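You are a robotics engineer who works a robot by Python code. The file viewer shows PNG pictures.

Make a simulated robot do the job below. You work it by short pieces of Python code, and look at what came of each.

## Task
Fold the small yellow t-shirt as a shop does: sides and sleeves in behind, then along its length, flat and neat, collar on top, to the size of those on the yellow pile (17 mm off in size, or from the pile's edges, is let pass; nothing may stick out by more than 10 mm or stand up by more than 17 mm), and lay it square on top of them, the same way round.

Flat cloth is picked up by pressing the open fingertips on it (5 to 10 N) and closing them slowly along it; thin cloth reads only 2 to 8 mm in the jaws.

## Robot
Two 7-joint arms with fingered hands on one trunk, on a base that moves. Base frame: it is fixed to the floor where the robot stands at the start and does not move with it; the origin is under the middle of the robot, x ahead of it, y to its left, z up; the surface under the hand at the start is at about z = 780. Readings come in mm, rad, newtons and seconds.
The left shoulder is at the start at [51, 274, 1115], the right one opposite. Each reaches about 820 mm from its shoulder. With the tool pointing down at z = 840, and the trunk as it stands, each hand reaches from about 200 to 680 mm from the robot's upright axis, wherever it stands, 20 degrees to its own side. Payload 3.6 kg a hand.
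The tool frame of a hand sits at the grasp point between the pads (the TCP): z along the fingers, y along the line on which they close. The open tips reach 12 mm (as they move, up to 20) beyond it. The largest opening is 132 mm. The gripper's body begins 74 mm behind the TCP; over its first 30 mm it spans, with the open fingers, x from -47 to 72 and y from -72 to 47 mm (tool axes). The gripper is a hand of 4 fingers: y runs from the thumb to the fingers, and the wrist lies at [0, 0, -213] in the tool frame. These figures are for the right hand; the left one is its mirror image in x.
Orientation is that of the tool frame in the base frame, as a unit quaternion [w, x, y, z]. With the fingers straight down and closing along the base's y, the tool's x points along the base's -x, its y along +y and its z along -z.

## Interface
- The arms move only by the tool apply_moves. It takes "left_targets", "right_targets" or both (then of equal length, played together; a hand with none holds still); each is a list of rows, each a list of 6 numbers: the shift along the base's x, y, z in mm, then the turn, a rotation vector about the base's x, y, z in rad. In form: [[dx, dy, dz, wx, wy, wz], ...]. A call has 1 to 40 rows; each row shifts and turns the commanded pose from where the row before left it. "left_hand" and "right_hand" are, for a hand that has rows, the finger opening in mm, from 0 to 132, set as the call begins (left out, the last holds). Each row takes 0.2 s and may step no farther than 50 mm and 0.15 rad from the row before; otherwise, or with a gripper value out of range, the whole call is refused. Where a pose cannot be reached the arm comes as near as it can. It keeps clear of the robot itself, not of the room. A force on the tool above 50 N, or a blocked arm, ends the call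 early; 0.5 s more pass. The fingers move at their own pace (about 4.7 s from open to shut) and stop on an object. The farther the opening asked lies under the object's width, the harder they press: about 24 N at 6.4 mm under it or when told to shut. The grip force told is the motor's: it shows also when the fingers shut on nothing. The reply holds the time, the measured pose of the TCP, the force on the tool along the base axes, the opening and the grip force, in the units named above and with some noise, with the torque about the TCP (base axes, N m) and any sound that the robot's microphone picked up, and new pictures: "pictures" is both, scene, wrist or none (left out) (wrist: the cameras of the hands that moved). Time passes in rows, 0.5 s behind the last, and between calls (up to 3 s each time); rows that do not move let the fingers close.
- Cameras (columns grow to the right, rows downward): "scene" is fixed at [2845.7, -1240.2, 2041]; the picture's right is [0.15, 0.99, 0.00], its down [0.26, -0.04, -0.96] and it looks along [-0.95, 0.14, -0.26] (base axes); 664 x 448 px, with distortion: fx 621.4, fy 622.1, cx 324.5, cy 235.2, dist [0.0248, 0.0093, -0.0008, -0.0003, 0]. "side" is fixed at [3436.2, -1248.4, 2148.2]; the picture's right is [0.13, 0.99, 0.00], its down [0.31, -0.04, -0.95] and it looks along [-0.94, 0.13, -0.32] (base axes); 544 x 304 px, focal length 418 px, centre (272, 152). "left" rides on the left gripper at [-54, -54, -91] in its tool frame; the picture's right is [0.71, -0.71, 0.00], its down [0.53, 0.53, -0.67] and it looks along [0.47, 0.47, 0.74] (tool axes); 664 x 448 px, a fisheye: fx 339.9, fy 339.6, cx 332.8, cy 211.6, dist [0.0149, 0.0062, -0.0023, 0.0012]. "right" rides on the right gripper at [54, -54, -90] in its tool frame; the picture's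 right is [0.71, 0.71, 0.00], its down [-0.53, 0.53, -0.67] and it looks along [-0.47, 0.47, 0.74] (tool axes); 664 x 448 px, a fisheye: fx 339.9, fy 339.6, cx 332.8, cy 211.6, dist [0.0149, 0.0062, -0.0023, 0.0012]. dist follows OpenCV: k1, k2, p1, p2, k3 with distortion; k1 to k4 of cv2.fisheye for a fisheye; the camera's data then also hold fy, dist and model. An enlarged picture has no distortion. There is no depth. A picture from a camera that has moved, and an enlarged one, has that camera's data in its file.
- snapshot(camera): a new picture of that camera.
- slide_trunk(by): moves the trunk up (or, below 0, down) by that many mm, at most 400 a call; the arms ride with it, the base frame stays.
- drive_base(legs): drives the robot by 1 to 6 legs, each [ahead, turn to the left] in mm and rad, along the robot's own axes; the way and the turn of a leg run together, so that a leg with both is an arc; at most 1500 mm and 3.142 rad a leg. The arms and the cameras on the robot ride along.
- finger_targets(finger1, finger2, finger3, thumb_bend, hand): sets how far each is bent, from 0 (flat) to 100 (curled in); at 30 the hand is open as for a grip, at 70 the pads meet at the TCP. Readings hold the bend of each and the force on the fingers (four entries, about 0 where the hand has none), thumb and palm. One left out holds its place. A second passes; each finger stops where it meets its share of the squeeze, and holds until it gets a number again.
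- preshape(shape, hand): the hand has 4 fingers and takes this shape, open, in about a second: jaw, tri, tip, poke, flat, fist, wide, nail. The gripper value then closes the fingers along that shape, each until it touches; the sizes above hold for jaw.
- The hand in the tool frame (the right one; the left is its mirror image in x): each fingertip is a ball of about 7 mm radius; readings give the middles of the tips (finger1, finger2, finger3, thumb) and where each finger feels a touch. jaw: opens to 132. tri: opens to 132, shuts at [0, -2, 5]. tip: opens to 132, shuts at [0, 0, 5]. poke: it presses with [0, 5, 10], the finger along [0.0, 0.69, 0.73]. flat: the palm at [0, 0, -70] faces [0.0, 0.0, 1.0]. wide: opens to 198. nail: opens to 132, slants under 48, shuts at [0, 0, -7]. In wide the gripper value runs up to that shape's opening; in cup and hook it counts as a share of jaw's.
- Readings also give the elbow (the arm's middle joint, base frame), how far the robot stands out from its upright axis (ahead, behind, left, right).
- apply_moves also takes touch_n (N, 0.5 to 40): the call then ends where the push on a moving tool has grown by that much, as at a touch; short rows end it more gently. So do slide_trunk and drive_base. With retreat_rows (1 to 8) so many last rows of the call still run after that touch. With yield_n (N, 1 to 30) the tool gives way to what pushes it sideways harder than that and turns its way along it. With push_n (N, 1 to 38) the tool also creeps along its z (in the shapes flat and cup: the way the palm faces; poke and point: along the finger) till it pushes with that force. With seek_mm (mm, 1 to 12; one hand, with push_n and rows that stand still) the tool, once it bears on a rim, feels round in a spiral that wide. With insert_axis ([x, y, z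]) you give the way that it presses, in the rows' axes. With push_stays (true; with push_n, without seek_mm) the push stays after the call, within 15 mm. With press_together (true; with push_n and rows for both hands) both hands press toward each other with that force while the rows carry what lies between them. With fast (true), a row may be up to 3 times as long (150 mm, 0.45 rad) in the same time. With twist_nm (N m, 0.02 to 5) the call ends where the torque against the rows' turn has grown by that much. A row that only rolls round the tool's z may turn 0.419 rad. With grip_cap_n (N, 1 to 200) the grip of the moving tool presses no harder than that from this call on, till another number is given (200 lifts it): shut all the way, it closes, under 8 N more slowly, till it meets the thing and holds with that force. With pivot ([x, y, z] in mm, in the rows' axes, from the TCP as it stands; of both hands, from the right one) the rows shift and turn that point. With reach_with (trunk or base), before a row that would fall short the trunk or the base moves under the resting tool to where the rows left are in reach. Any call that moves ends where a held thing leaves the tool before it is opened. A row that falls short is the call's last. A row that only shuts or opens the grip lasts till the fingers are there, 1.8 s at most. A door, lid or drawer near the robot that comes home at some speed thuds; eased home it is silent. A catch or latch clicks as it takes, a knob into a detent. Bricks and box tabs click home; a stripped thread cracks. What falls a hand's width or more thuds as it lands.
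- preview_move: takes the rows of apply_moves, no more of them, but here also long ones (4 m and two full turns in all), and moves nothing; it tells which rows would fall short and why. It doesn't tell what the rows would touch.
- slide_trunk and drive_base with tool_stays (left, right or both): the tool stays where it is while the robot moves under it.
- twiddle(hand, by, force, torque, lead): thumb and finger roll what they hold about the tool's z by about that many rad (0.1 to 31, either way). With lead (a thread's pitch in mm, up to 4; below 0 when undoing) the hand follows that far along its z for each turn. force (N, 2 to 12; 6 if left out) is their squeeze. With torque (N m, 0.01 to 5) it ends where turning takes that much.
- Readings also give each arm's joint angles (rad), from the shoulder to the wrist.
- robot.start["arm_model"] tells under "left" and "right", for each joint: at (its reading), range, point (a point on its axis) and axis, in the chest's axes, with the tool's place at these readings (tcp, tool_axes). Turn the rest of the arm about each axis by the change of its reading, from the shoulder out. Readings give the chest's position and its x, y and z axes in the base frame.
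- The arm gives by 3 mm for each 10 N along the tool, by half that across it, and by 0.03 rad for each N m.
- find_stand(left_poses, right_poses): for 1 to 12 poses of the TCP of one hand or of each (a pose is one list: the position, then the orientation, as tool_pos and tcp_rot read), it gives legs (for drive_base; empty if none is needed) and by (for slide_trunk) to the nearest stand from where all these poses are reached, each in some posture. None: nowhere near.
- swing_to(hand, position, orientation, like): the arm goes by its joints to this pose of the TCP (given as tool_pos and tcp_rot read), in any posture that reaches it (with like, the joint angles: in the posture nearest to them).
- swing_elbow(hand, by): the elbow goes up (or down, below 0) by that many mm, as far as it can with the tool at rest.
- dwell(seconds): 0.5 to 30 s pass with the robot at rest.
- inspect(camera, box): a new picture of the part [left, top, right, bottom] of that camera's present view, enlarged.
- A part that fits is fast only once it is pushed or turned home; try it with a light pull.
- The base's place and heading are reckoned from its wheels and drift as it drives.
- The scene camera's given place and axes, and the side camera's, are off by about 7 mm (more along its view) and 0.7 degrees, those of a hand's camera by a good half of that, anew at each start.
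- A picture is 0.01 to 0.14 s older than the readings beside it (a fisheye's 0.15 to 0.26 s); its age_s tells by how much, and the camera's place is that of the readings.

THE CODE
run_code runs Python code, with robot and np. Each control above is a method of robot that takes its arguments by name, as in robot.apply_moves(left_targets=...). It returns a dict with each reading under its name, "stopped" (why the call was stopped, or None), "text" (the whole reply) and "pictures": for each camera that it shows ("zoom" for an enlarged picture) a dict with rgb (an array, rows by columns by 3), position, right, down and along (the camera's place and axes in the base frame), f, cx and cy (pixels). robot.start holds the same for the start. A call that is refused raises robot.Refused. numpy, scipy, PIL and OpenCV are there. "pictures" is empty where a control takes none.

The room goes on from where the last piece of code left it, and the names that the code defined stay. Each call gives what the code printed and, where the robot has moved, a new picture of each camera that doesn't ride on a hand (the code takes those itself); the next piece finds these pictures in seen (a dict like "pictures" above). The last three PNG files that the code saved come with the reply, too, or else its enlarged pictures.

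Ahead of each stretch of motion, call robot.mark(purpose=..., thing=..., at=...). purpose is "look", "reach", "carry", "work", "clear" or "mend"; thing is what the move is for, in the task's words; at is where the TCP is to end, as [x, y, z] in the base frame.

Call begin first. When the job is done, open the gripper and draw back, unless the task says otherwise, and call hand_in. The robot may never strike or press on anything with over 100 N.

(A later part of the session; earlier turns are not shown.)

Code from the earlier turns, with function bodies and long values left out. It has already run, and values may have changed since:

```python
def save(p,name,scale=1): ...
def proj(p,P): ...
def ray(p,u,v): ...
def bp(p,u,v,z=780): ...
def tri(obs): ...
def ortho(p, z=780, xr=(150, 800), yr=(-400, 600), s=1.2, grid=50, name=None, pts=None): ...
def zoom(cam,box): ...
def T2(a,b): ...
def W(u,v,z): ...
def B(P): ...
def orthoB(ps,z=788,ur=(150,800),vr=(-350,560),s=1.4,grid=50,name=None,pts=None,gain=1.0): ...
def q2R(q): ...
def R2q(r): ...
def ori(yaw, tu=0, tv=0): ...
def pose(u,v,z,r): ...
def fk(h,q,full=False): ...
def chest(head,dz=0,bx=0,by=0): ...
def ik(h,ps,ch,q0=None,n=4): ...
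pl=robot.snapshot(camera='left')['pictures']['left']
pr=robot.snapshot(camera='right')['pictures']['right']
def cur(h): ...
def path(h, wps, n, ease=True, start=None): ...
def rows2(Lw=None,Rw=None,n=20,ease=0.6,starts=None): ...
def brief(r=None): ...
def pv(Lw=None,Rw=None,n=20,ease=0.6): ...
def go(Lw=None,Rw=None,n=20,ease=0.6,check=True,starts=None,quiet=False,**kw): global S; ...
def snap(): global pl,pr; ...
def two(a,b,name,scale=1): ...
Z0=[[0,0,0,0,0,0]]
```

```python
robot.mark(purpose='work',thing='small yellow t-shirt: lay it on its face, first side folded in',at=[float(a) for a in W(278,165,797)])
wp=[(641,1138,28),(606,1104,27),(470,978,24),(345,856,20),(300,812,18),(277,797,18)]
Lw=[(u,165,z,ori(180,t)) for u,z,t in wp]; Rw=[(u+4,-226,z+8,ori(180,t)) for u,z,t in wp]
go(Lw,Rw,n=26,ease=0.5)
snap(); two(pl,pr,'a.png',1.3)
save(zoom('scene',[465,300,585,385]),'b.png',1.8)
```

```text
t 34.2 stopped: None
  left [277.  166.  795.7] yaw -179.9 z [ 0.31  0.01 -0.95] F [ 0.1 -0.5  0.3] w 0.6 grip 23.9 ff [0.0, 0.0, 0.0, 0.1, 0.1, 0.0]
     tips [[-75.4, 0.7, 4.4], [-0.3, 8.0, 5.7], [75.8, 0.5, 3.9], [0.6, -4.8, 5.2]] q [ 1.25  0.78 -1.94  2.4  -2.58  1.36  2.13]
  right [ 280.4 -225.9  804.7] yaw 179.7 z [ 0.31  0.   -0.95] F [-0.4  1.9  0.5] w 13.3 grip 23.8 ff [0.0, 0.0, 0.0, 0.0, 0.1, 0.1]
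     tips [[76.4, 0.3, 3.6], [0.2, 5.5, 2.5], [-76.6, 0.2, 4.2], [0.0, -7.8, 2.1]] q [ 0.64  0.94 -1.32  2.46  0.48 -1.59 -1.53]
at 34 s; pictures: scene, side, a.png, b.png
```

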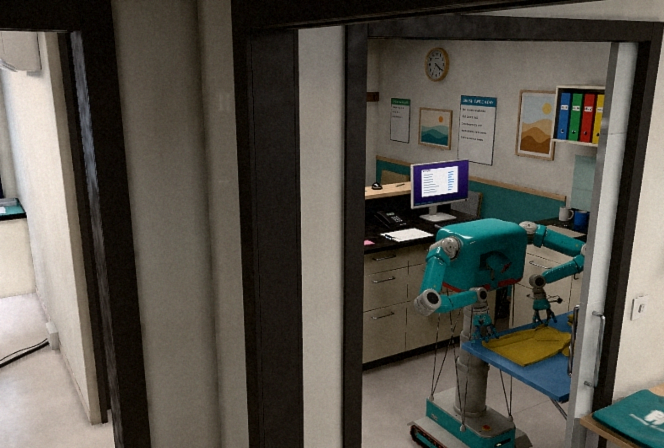

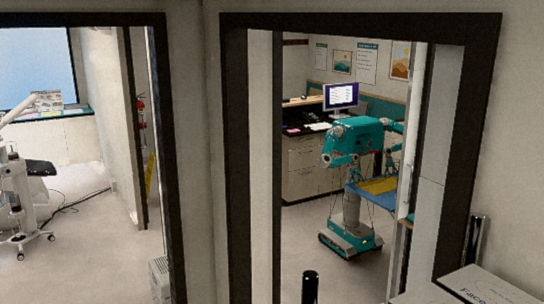

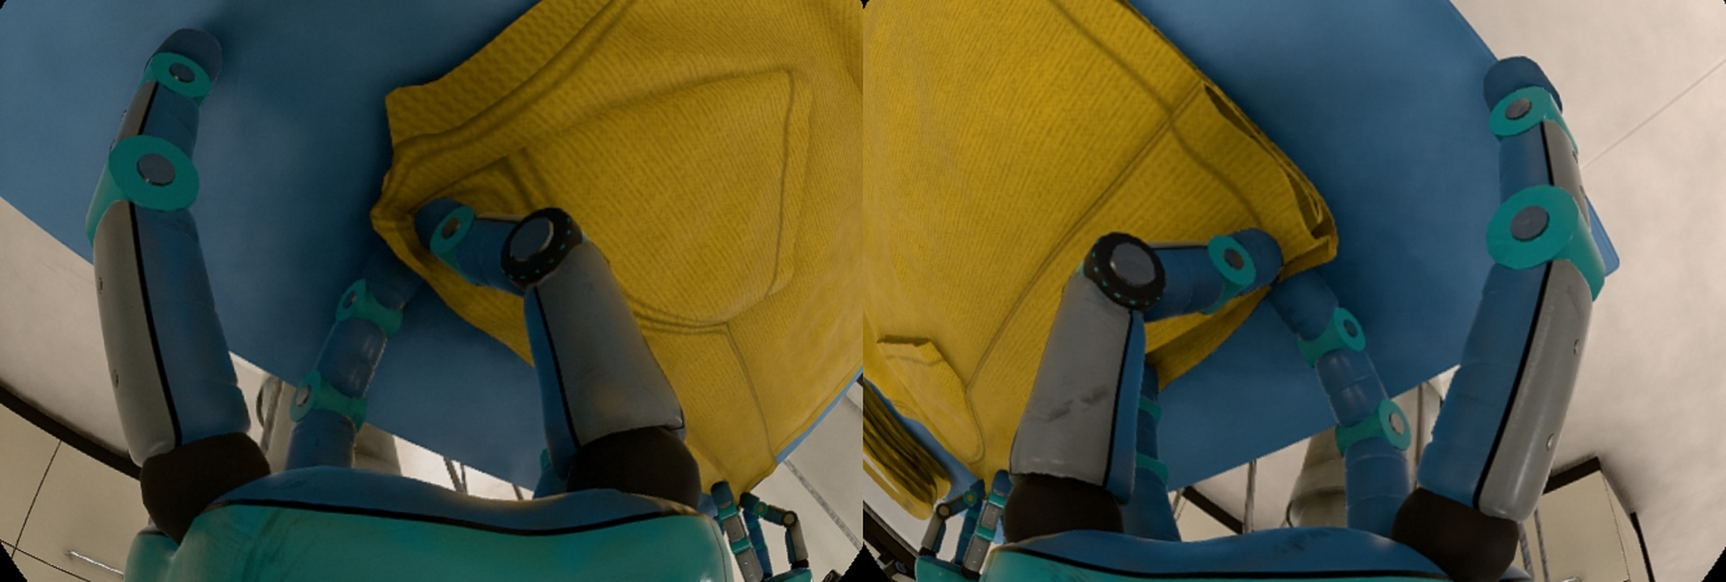

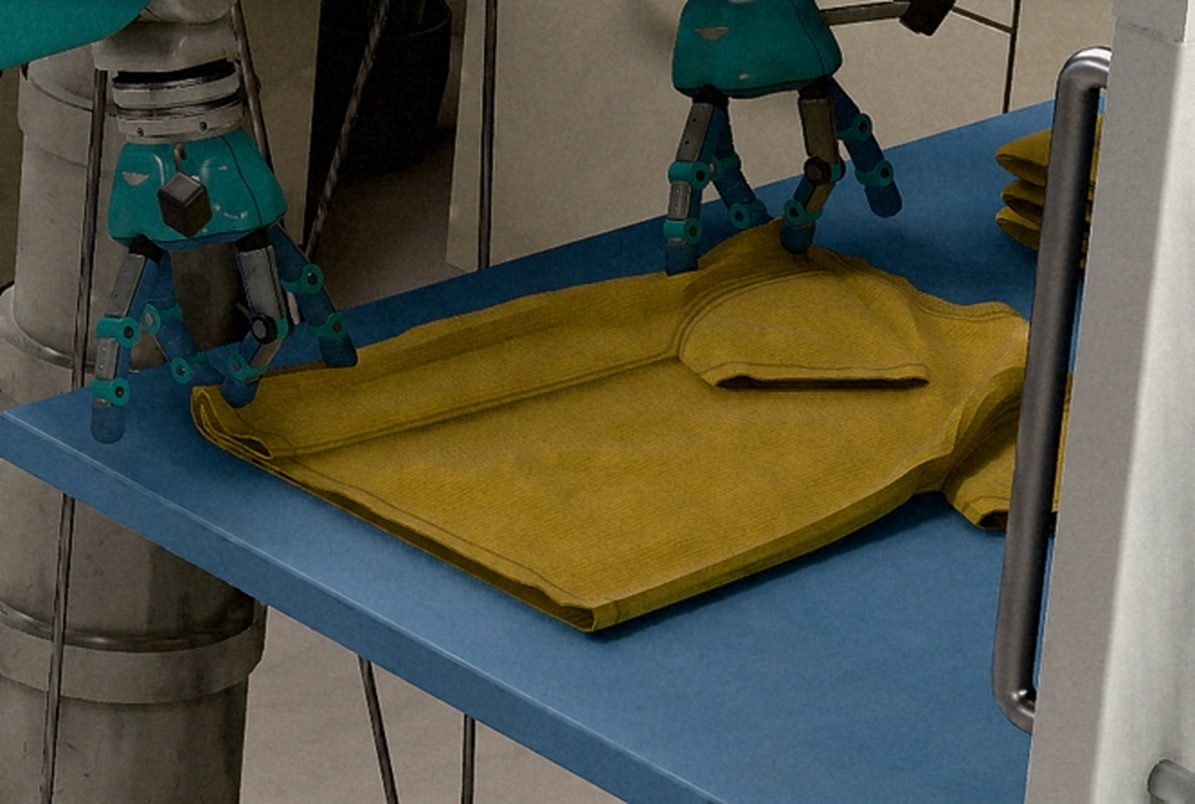

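```python
za=zoom('left',[380,0,664,120]); zb=zoom('right',[0,0,250,300])
two(za,zb,'a.png',1.3)
save(zoom('scene',[540,318,585,352]),'b.png',1.5)
orthoB([pl,za],z=783,ur=(200,700),vr=(-300,300),s=1.6,name='c.png')
```

```text
at 34 s; pictures: a.png, b.png, c.png
```

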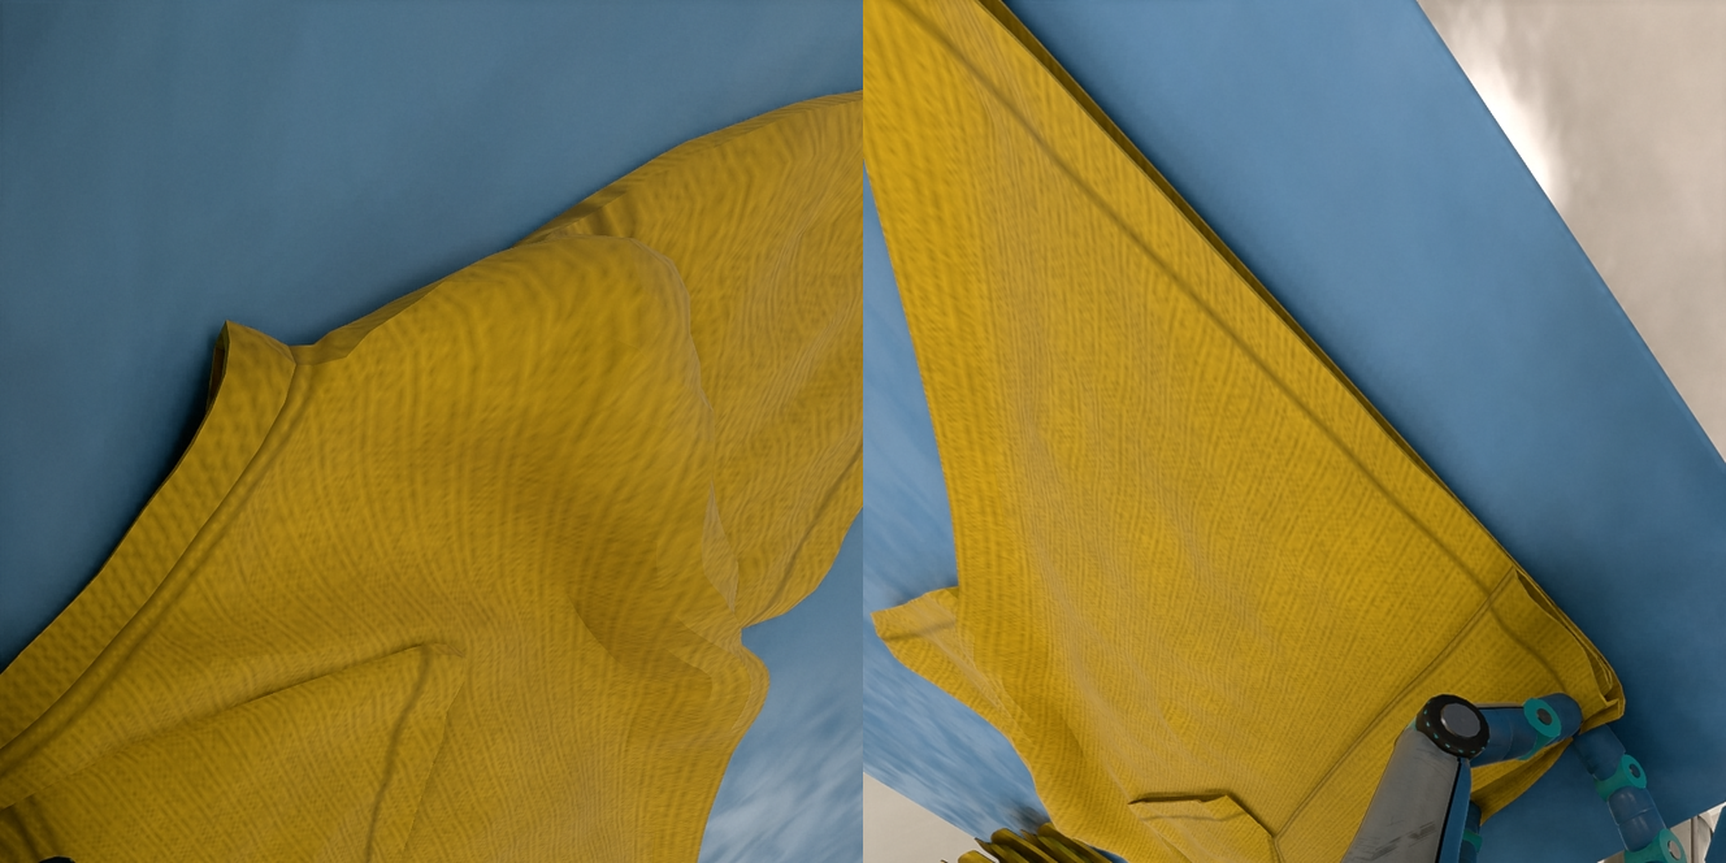

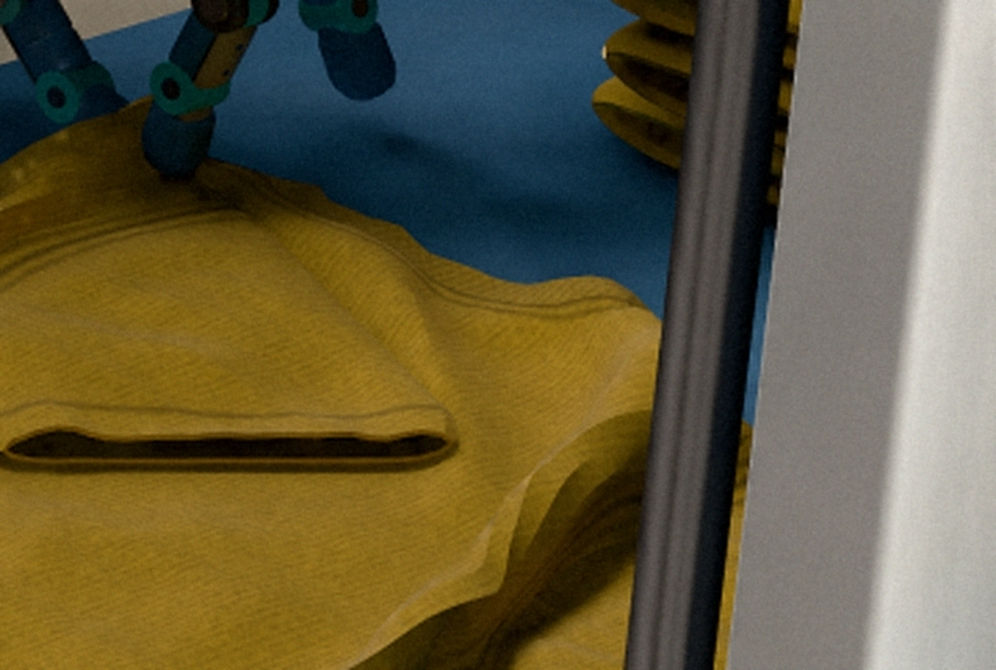

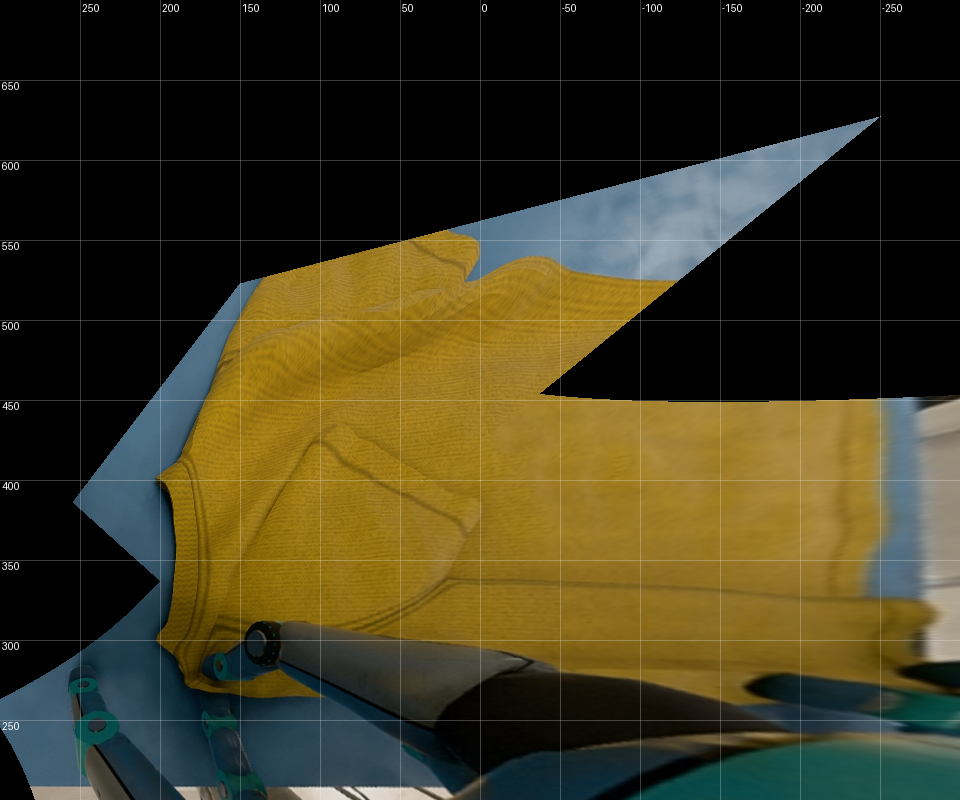

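```python
robot.mark(purpose='clear',thing='small yellow t-shirt',at=[float(a) for a in W(270,165,850)])
S=robot.apply_moves(left_targets=Z0*2,right_targets=Z0*2,left_hand=16,right_hand=24); brief()
robot.mark(purpose='reach',thing='small yellow t-shirt (far sleeve and far hem corner)',at=[float(a) for a in W(580,70,790)])
go([(272,166,830,ori(180,16)),(300,160,900,ori(180,14)),(500,110,960,ori(180,8))],[(276,-226,838,ori(180,16)),(304,-226,908,ori(180,14)),(470,-226,960,ori(180,8))],n=14,left_hand=40,right_hand=40)
snap(); za=zoom('left',[150,0,600,330]); zb=zoom('right',[60,0,510,330])
orthoB([pl,za],z=782,ur=(200,700),vr=(-300,300),s=2,name='a.png',grid=25)
orthoB([pr,zb],z=791,ur=(200,700),vr=(-300,300),s=2,name='b.png',grid=25)
save(zoom('scene',[465,305,585,385]),'c.png',1.8)
```

```text
t 35.5 stopped: None
  left [277.  166.2 795.7] yaw -179.9 z [ 0.31  0.01 -0.95] F [ 0.2 -0.1  0.1] w 15.2 grip 0.1 ff [0.0, 0.1, 0.0, 0.1, 0.0, 0.0]
     tips [[-94.9, 0.1, -8.0], [-0.2, 15.0, 6.8], [95.8, 0.3, -9.2], [0.1, -14.9, 4.7]] q [ 1.25  0.78 -1.94  2.4  -2.58  1.36  2.13]
  right [ 280.3 -226.   804.7] yaw 179.7 z [ 0.31  0.   -0.95] F [-0.4  1.8  0.7] w 23.4 grip 0.0 ff [0.0, 0.0, 0.0, 0.0, 0.0, 0.0]
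     tips [[92.8, 0.5, -6.1], [-0.7, 19.1, 4.8], [-95.9, 0.6, -9.0], [-0.1, -19.4, 4.8]] q [ 0.64  0.94 -1.32  2.46  0.48 -1.59 -1.53]
PREVIEW: right hand would fall short: row 3, 4 (row 3: joint 4, 6 at its end (1 is at the shoulder); short by 12.0 mm and 0.0 rad; another posture of the arm reaches the last pose; with reach_with the robot looks for a place from which the rows are in reach)
left fingertips at the last pose, as now bent (base frame): [[388.0, 375.0, 968.0], [410.0, 281.0, 952.0], [458.0, 197.0, 969.0], [438.0, 292.0, 957.0]]
right fingertips at the last pose, as now bent (base frame): [[554.0, -123.0, 966.0], [504.0, -43.0, 952.0], [483.0, 52.0, 968.0], [538.0, -29.0, 957.0]]
Traceback (most recent call last):
  File "code20", line 4, in <module>
    go([(272,166,830,ori(180,16)),(300,160,900,ori(180,14)),(500,110,960,ori(180,8))],[(276,-226,838,ori(180,16)),(304,-226,908,ori(180,14)),(470,-226,960,ori(180,8))],n=14,left_hand=40,right_hand=40)
    ~~^^^^^^^^^^^^^^^^^^^^^^^^^^^^^^^^^^^^^^^^^^^^^^^^^^^^^^^^^^^^^^^^^^^^^^^^^^^^^^^^^^^^^^^^^^^^^^^^^^^^^^^^^^^^^^^^^^^^^^^^^^^^^^^^^^^^^^^^^^^^^^^^^^^^^^^^^^^^^^^^^^^^^^^^^^^^^^^^^^^^^^^^^^^^^^^^^^
  File "code13", line 8, in go
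    if check is True: raise RuntimeError('not in reach')
                      ^^^^^^^^^^^^^^^^^^^^^^^^^^^^^^^^^^
RuntimeError: not in reach
at 36 s; pictures: scene, side
```

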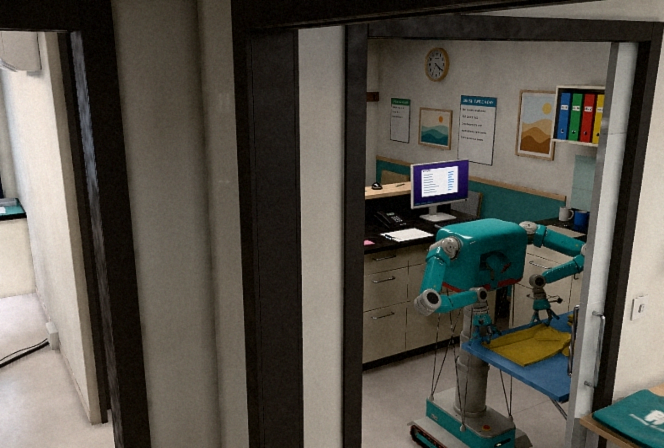

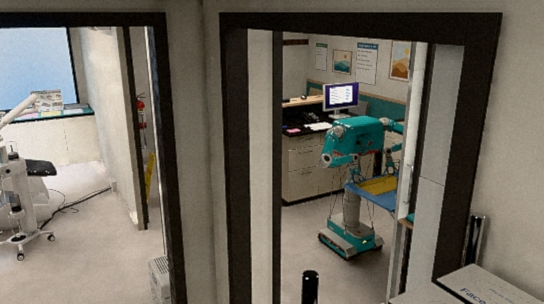

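```python
go([(274,166,830,ori(180,10)),(310,160,900,ori(180,5)),(500,110,960,ori(180,5))],[(277,-226,838,ori(180,10)),(314,-226,908,ori(180,5)),(470,-226,960,ori(180,5))],n=14,left_hand=40,right_hand=40)
snap(); za=zoom('left',[150,0,600,330]); zb=zoom('right',[60,0,510,330])
orthoB([pl,za],z=782,ur=(200,700),vr=(-300,300),s=2,name='a.png',grid=25)
orthoB([pr,zb],z=791,ur=(200,700),vr=(-300,300),s=2,name='b.png',grid=25)
save(zoom('scene',[465,305,585,385]),'c.png',1.8)
```

```text
t 38.9 stopped: None
  left [500.  109.5 959.9] yaw 179.8 z [ 0.09 -0.   -1.  ] F [ 0.  -0.2  0. ] w 38.6 grip 0.1 ff [0.1, 0.0, 0.1, 0.0, 0.0, 0.0]
     tips [[-94.9, 0.1, -8.0], [-0.1, 27.2, 5.8], [95.8, 0.3, -9.2], [-0.4, -25.5, 4.7]] q [ 1.66  0.72 -1.59  1.58 -1.47  1.26  1.16]
  right [ 470.  -225.8  959.3] yaw -179.9 z [ 0.08  0.   -1.  ] F [-0.   0.5  0.3] w 39.0 grip 0.0 ff [0.0, 0.1, 0.1, 0.0, 0.0, 0.0]
     tips [[92.8, 0.5, -6.1], [-0.5, 26.6, 4.2], [-95.9, 0.6, -9.0], [0.1, -27.1, 4.4]] q [ 1.14  0.89 -0.96  1.83  1.34 -1.68 -2.04]
at 39 s; pictures: scene, side, a.png, b.png, c.png
```

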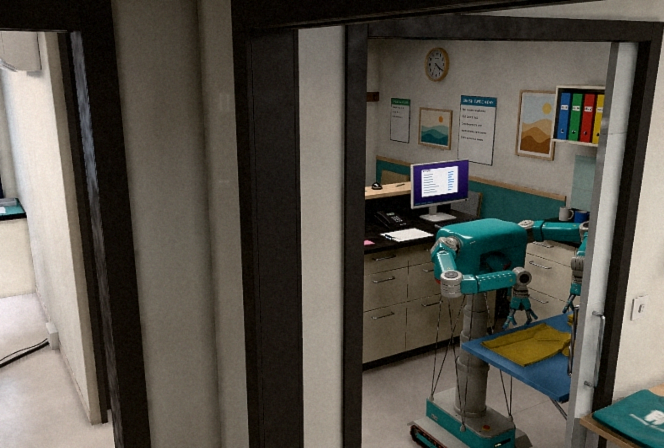

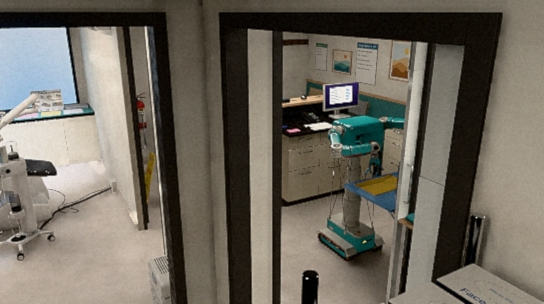

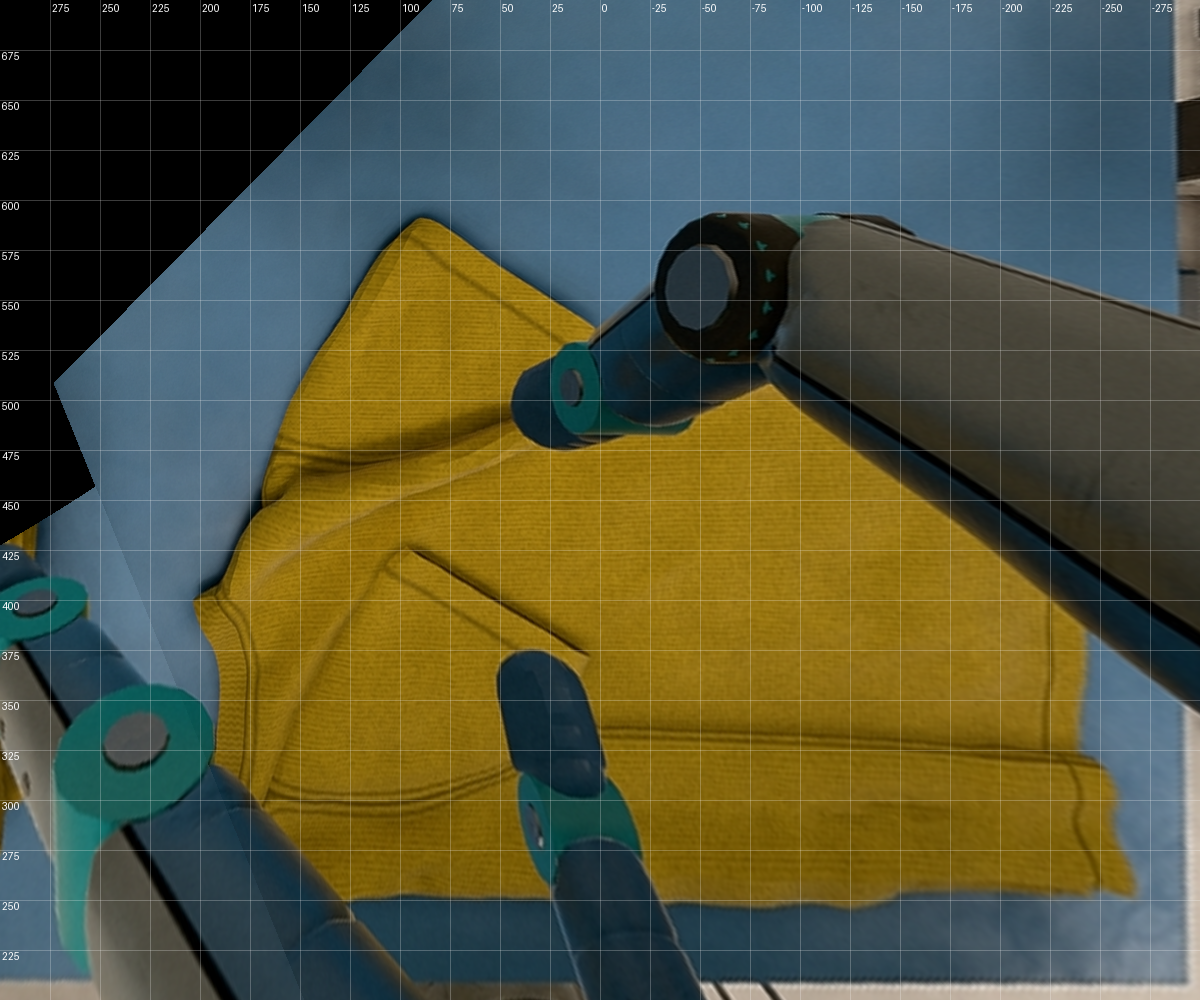

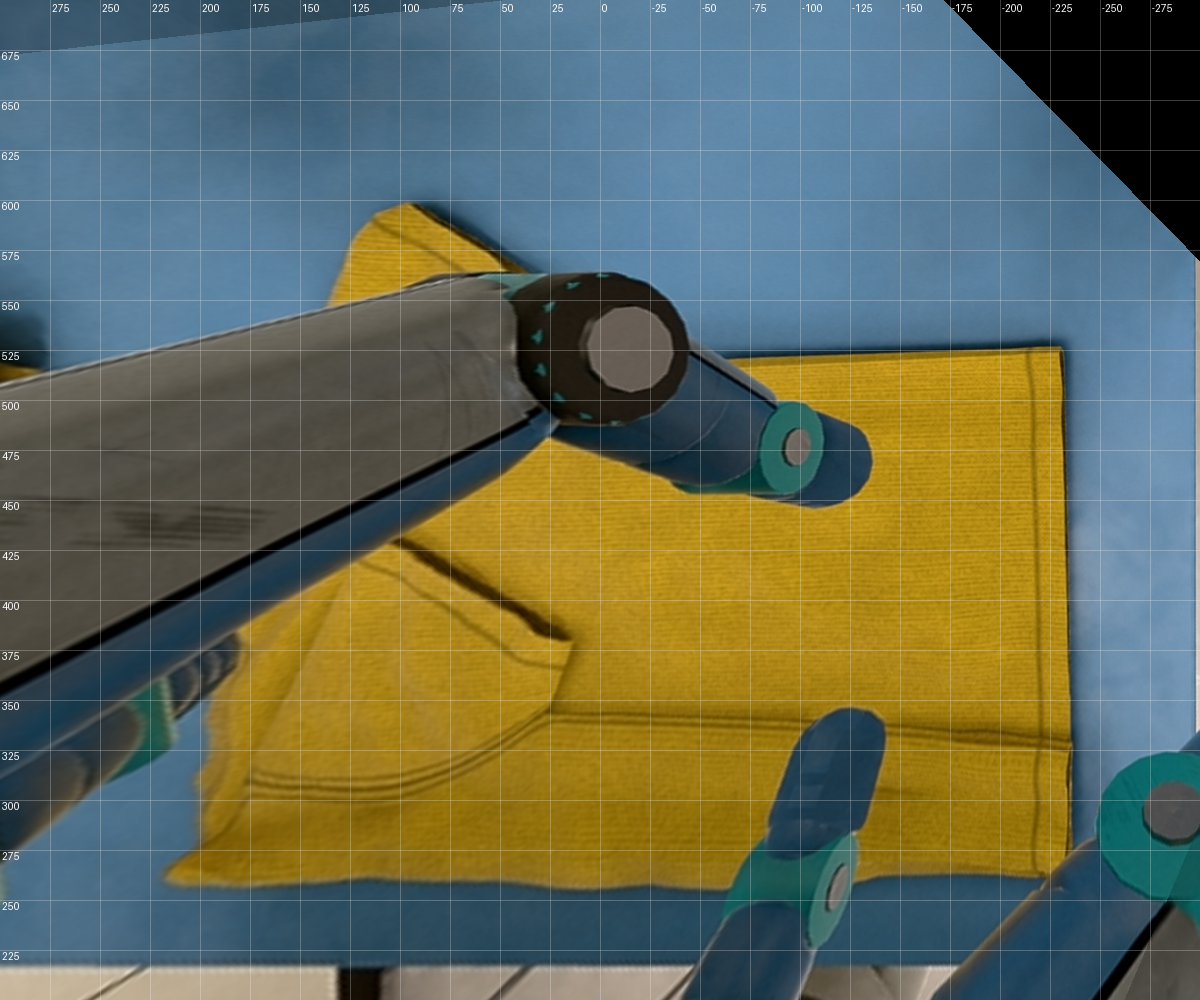

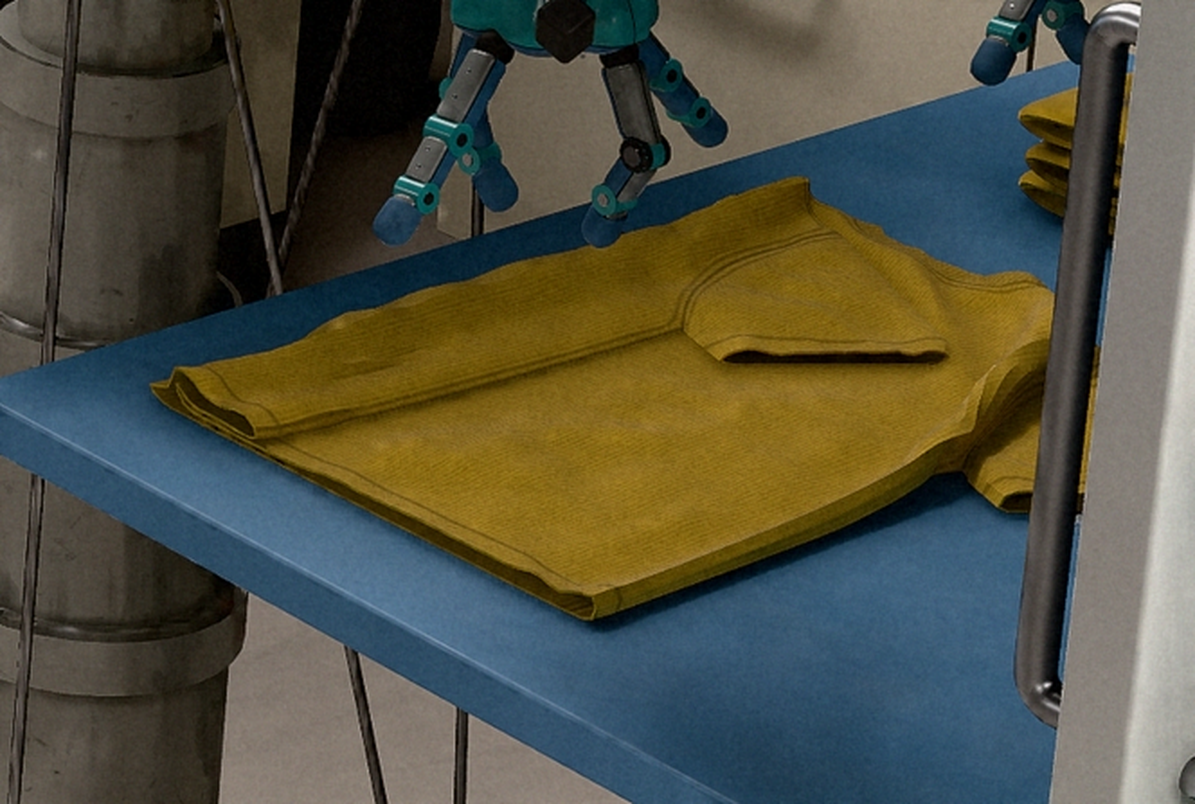

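```python
go([(560,80,860,ori(180,4)),(568,74,797,ori(180,2))],[(510,-219,868,ori(180,1)),(516,-217,806,ori(180,0))],n=8)
snap(); two(pl,pr,'a.png',1.3)
a=orthoB([pl],z=783,ur=(480,660),vr=(-20,160),s=4,grid=10,pts=[(595,74),(541,74)]); b=orthoB([pr],z=792,ur=(420,600),vr=(-290,-110),s=4,grid=10,pts=[(543,-217),(489,-217)]); two(a,b,'b.png')
```

```text
t 41.6 stopped: None
  left [568.3  74.4 797.1] yaw -179.9 z [ 0.03  0.   -1.  ] F [-0.  -0.3  0.2] w 38.7 grip 0.1 ff [0.1, 0.0, 0.0, 0.1, 0.0, 0.0]
     tips [[-94.9, 0.1, -8.0], [-0.1, 27.2, 5.8], [95.8, 0.3, -9.2], [-0.4, -25.5, 4.7]] q [ 1.39  0.24 -1.62  0.75 -1.48  1.16  0.77]
  right [ 515.8 -217.4  806.6] yaw 179.9 z [ 0.01 -0.   -1.  ] F [0.2 0.  0.2] w 39.0 grip 0.1 ff [0.0, 0.0, 0.0, 0.0, 0.1, 0.0]
     tips [[92.8, 0.5, -6.1], [-0.5, 26.6, 4.2], [-95.9, 0.6, -9.0], [0.1, -27.1, 4.4]] q [ 1.02  0.65 -1.1   1.35  1.18 -1.45 -2.28]
at 42 s; pictures: scene, side, a.png, b.png
```

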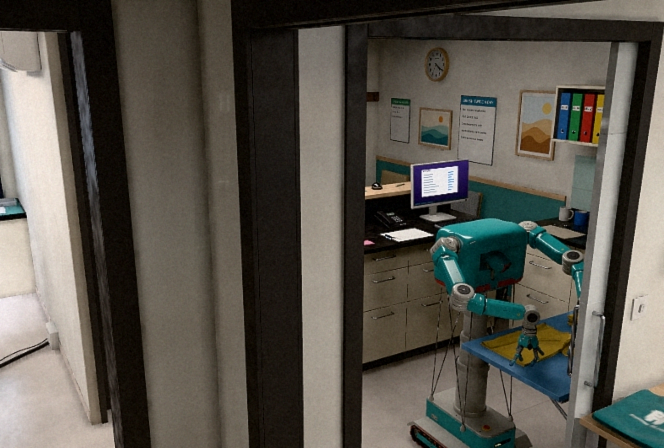

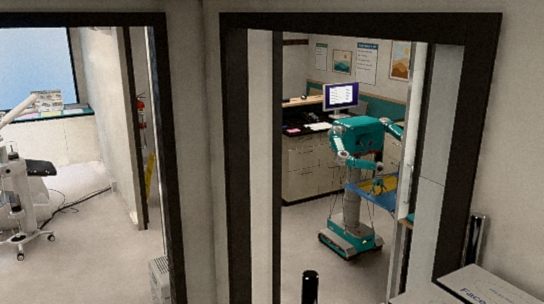

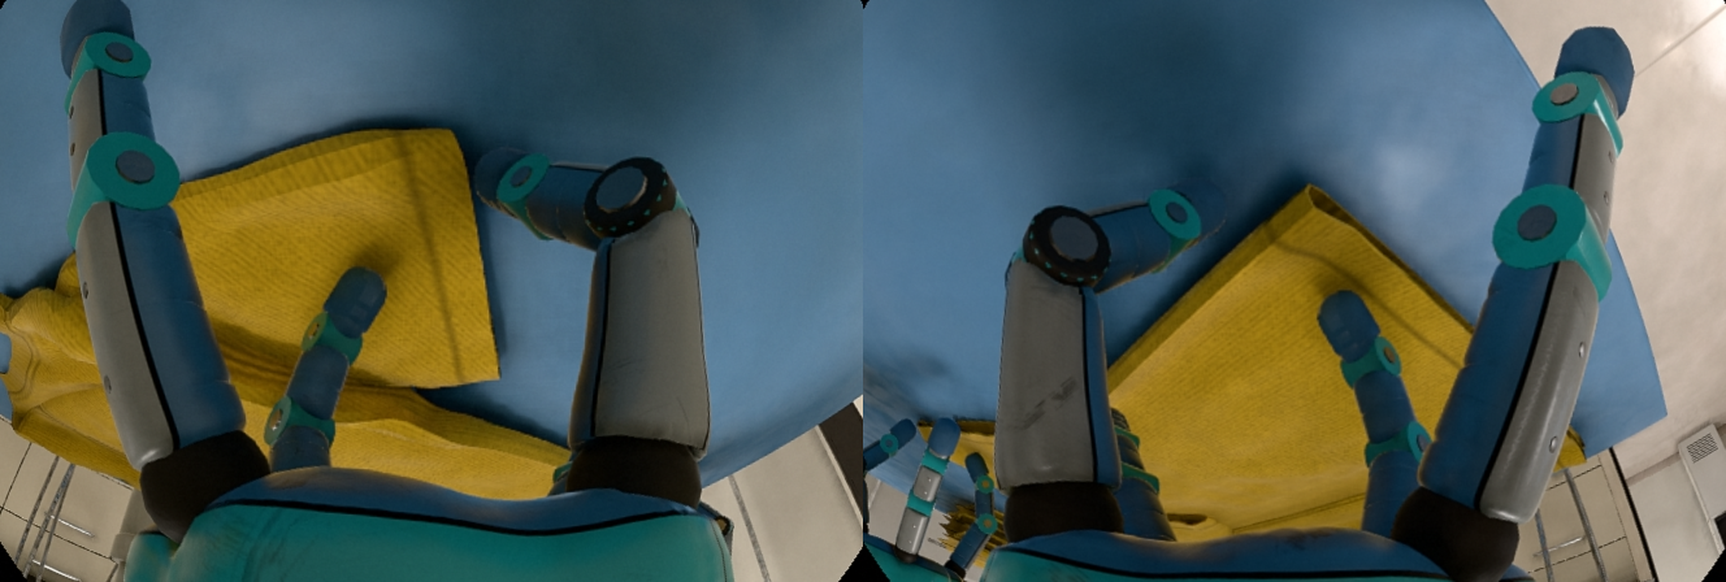

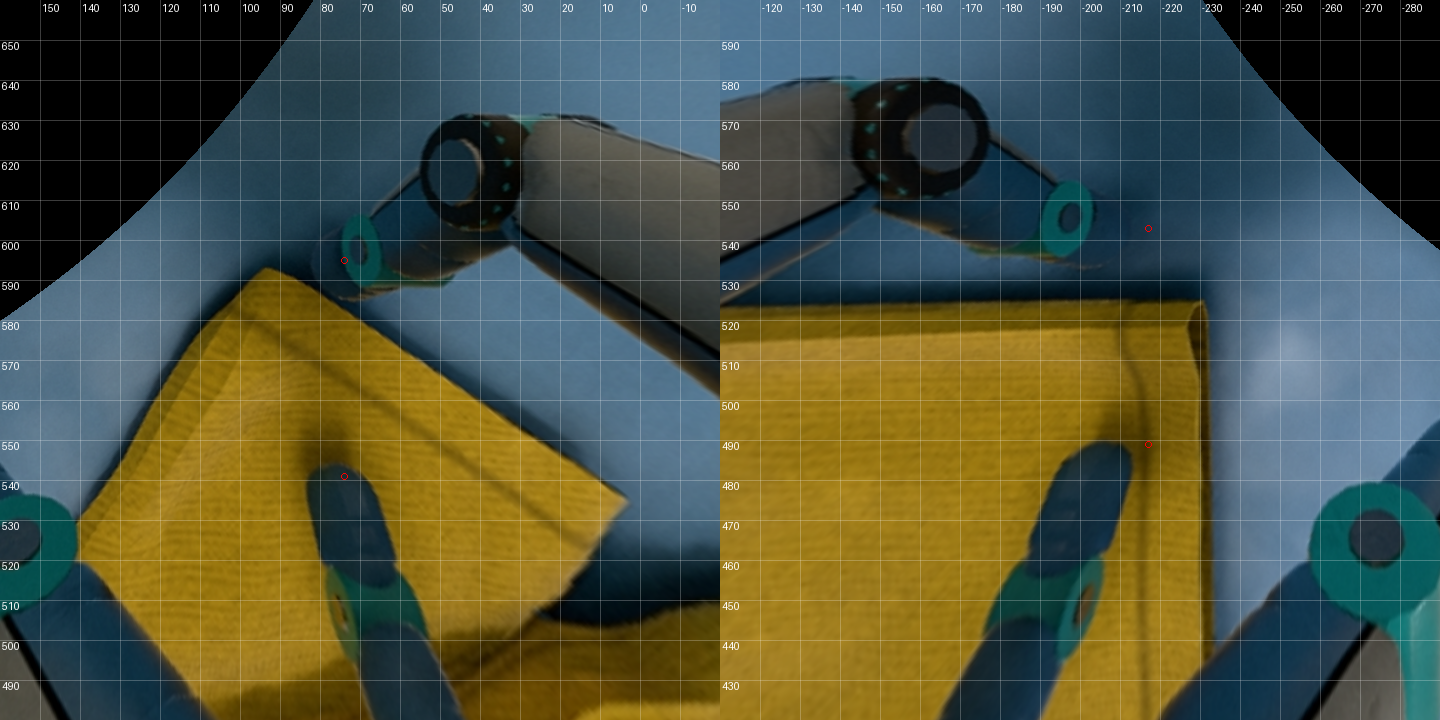

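```python
go([(568,75,790.5,None)],[(516,-222,799,None)],n=2,quiet=True)
S=robot.apply_moves(left_targets=Z0*4,right_targets=Z0*4,push_n=6); brief()
robot.mark(purpose='work',thing='small yellow t-shirt: pinch the second sleeve and hem corner',at=[float(a) for a in W(568,75,789)])
sh=[[float(a) for a in np.r_[W(-18/7,0,0),0,0,0]]]
S=robot.apply_moves(left_targets=Z0*9,right_targets=sh*7+Z0*2,push_n=6,left_hand=0,right_hand=0); brief()
snap(); two(pl,pr,'a.png',1.3)
save(zoom('scene',[480,315,585,385]),'b.png',1.8)
```

```text
t 43.7 stopped: None
  left [567.2  75.2 790. ] yaw -179.9 z [ 0.03  0.   -1.  ] F [-1.  -0.   4.8] w 40.6 grip 0.0 ff [0.1, 0.1, 0.0, 0.1, 0.1, 0.1]
     tips [[-94.9, 0.1, -8.0], [-0.1, 26.2, 5.1], [95.8, 0.3, -9.2], [-0.4, -25.5, 4.7]] q [ 1.37  0.23 -1.62  0.72 -1.48  1.15  0.75]
  right [ 516.1 -221.8  798.2] yaw -179.7 z [ 0. -0. -1.] F [-0.4  1.1  5.5] w 40.3 grip 0.0 ff [0.1, 0.1, 0.0, 0.0, 0.0, 0.1]
     tips [[92.8, 0.5, -6.1], [0.0, 25.9, 5.0], [-95.9, 0.6, -9.0], [0.1, -27.1, 4.4]] q [ 1.01  0.64 -1.1   1.33  1.18 -1.44 -2.3 ]
t 46.0 stopped: None
  left [567.4  75.  790. ] yaw -179.9 z [ 0.03  0.   -1.  ] F [-0.5 -0.4  5.2] w 0.0 grip 24.3 ff [0.0, 0.0, 0.0, 0.0, 0.1, 0.0]
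     tips [[-88.0, 0.1, -2.4], [-0.2, 7.2, 5.8], [90.3, 0.1, -4.8], [-0.2, -3.7, 6.2]] q [ 1.38  0.23 -1.63  0.72 -1.49  1.15  0.75]
  right [ 498.2 -222.   799.2] yaw -179.7 z [ 0. -0. -1.] F [-0.4  0.5  6. ] w 0.0 grip 23.6 ff [0.1, 0.0, 0.0, 0.0, 0.0, 0.0]
     tips [[88.5, 0.3, -2.7], [-0.2, 8.2, 4.6], [-90.0, 0.2, -4.1], [-0.6, -4.0, 7.0]] q [ 0.99  0.68 -1.1   1.43  1.17 -1.45 -2.25]
at 46 s; pictures: scene, side, a.png, b.png
```

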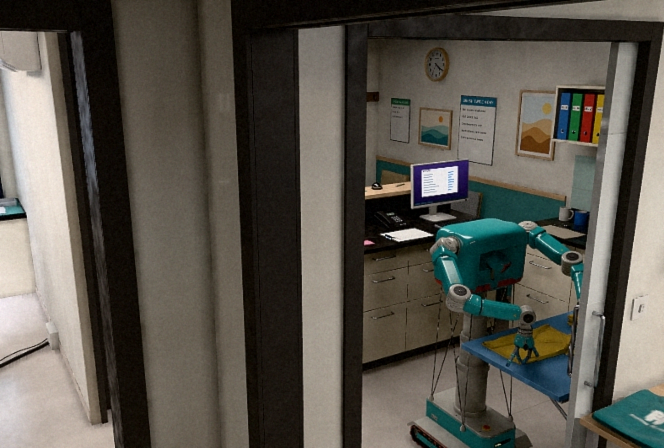

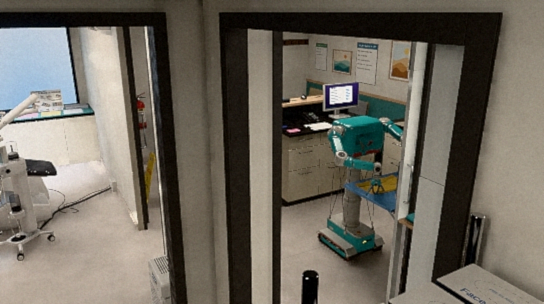

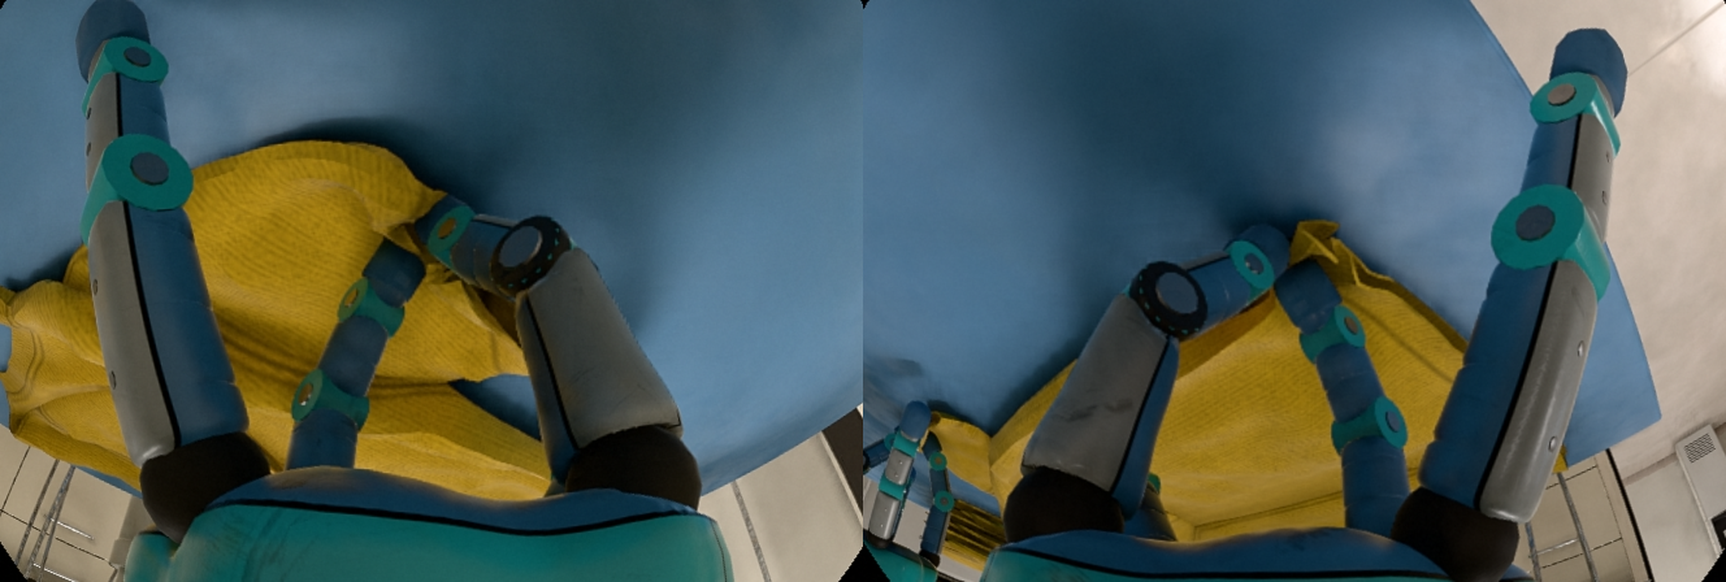

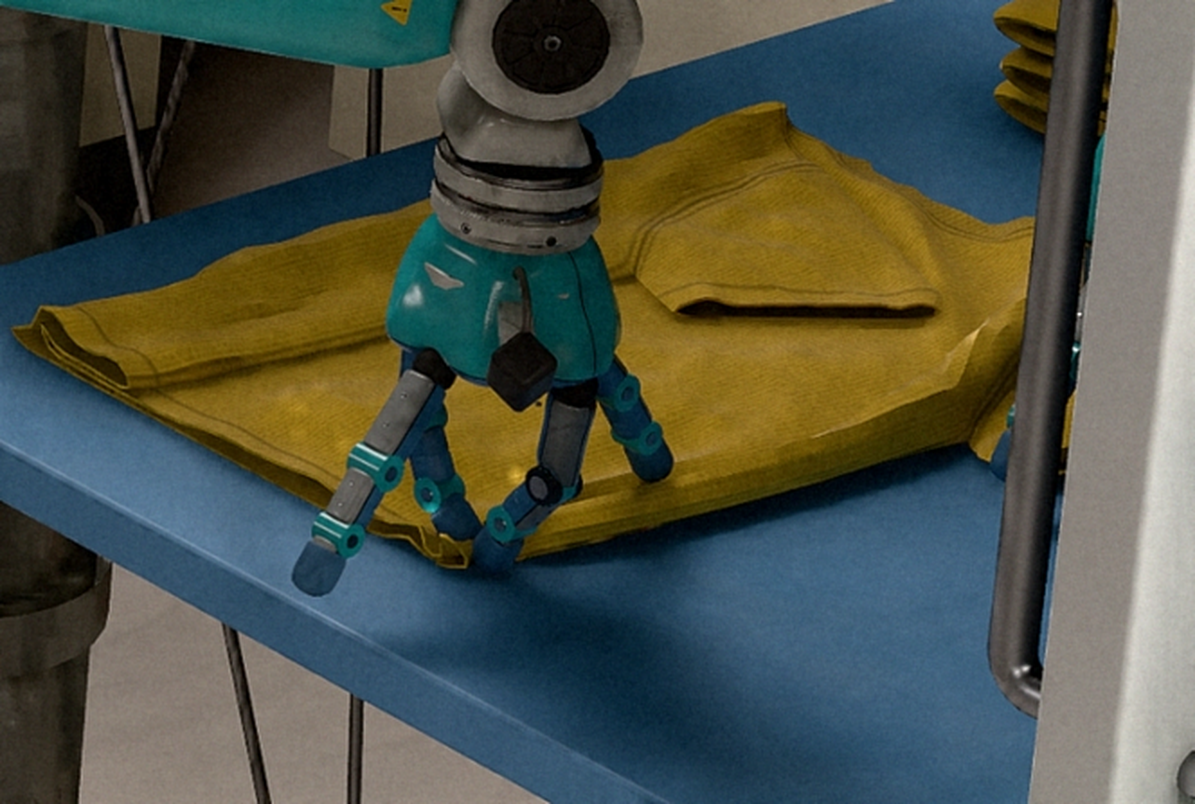

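```python
robot.mark(purpose='work',thing='small yellow t-shirt: fold the second side and sleeve in',at=[float(a) for a in W(307,78,808)])
go([(566,76,815,ori(180,2)),(552,77,857,ori(180,3)),(505,78,902,ori(180,6)),(450,78,916,ori(180,8))],
   [(497,-222,809,ori(180,0)),(492,-222,824,ori(180,2)),(475,-222,840,ori(180,5)),(453,-222,846,ori(180,8))],n=12,ease=0.4)
snap(); two(pl,pr,'a.png',1.3)
save(zoom('scene',[480,305,585,385]),'b.png',1.8)
```

```text
t 48.9 stopped: None
  left [450.6  79.1 913.4] yaw -179.9 z [ 0.14  0.   -0.99] F [-0.  -0.1  0.1] w 0.0 grip 23.9 ff [0.0, 0.0, 0.1, 0.0, 0.1, 0.0]
     tips [[-83.0, 0.3, 1.8], [-0.2, 7.2, 5.8], [75.8, -0.5, 3.8], [-0.2, -3.7, 6.2]] q [ 1.61  0.67 -1.65  1.77 -1.66  1.18  1.45]
  right [ 452.6 -222.   843.1] yaw 179.8 z [ 0.14  0.   -0.99] F [-0.   1.   0.4] w 0.0 grip 24.5 ff [0.0, 0.0, 0.1, 0.0, 0.1, 0.0]
     tips [[75.8, -0.4, 4.3], [-0.2, 8.2, 4.6], [-75.6, -0.4, 4.0], [-0.6, -4.0, 7.0]] q [ 0.94  0.84 -1.08  1.85  1.07 -1.49 -1.99]
at 49 s; pictures: scene, side, a.png, b.png
```

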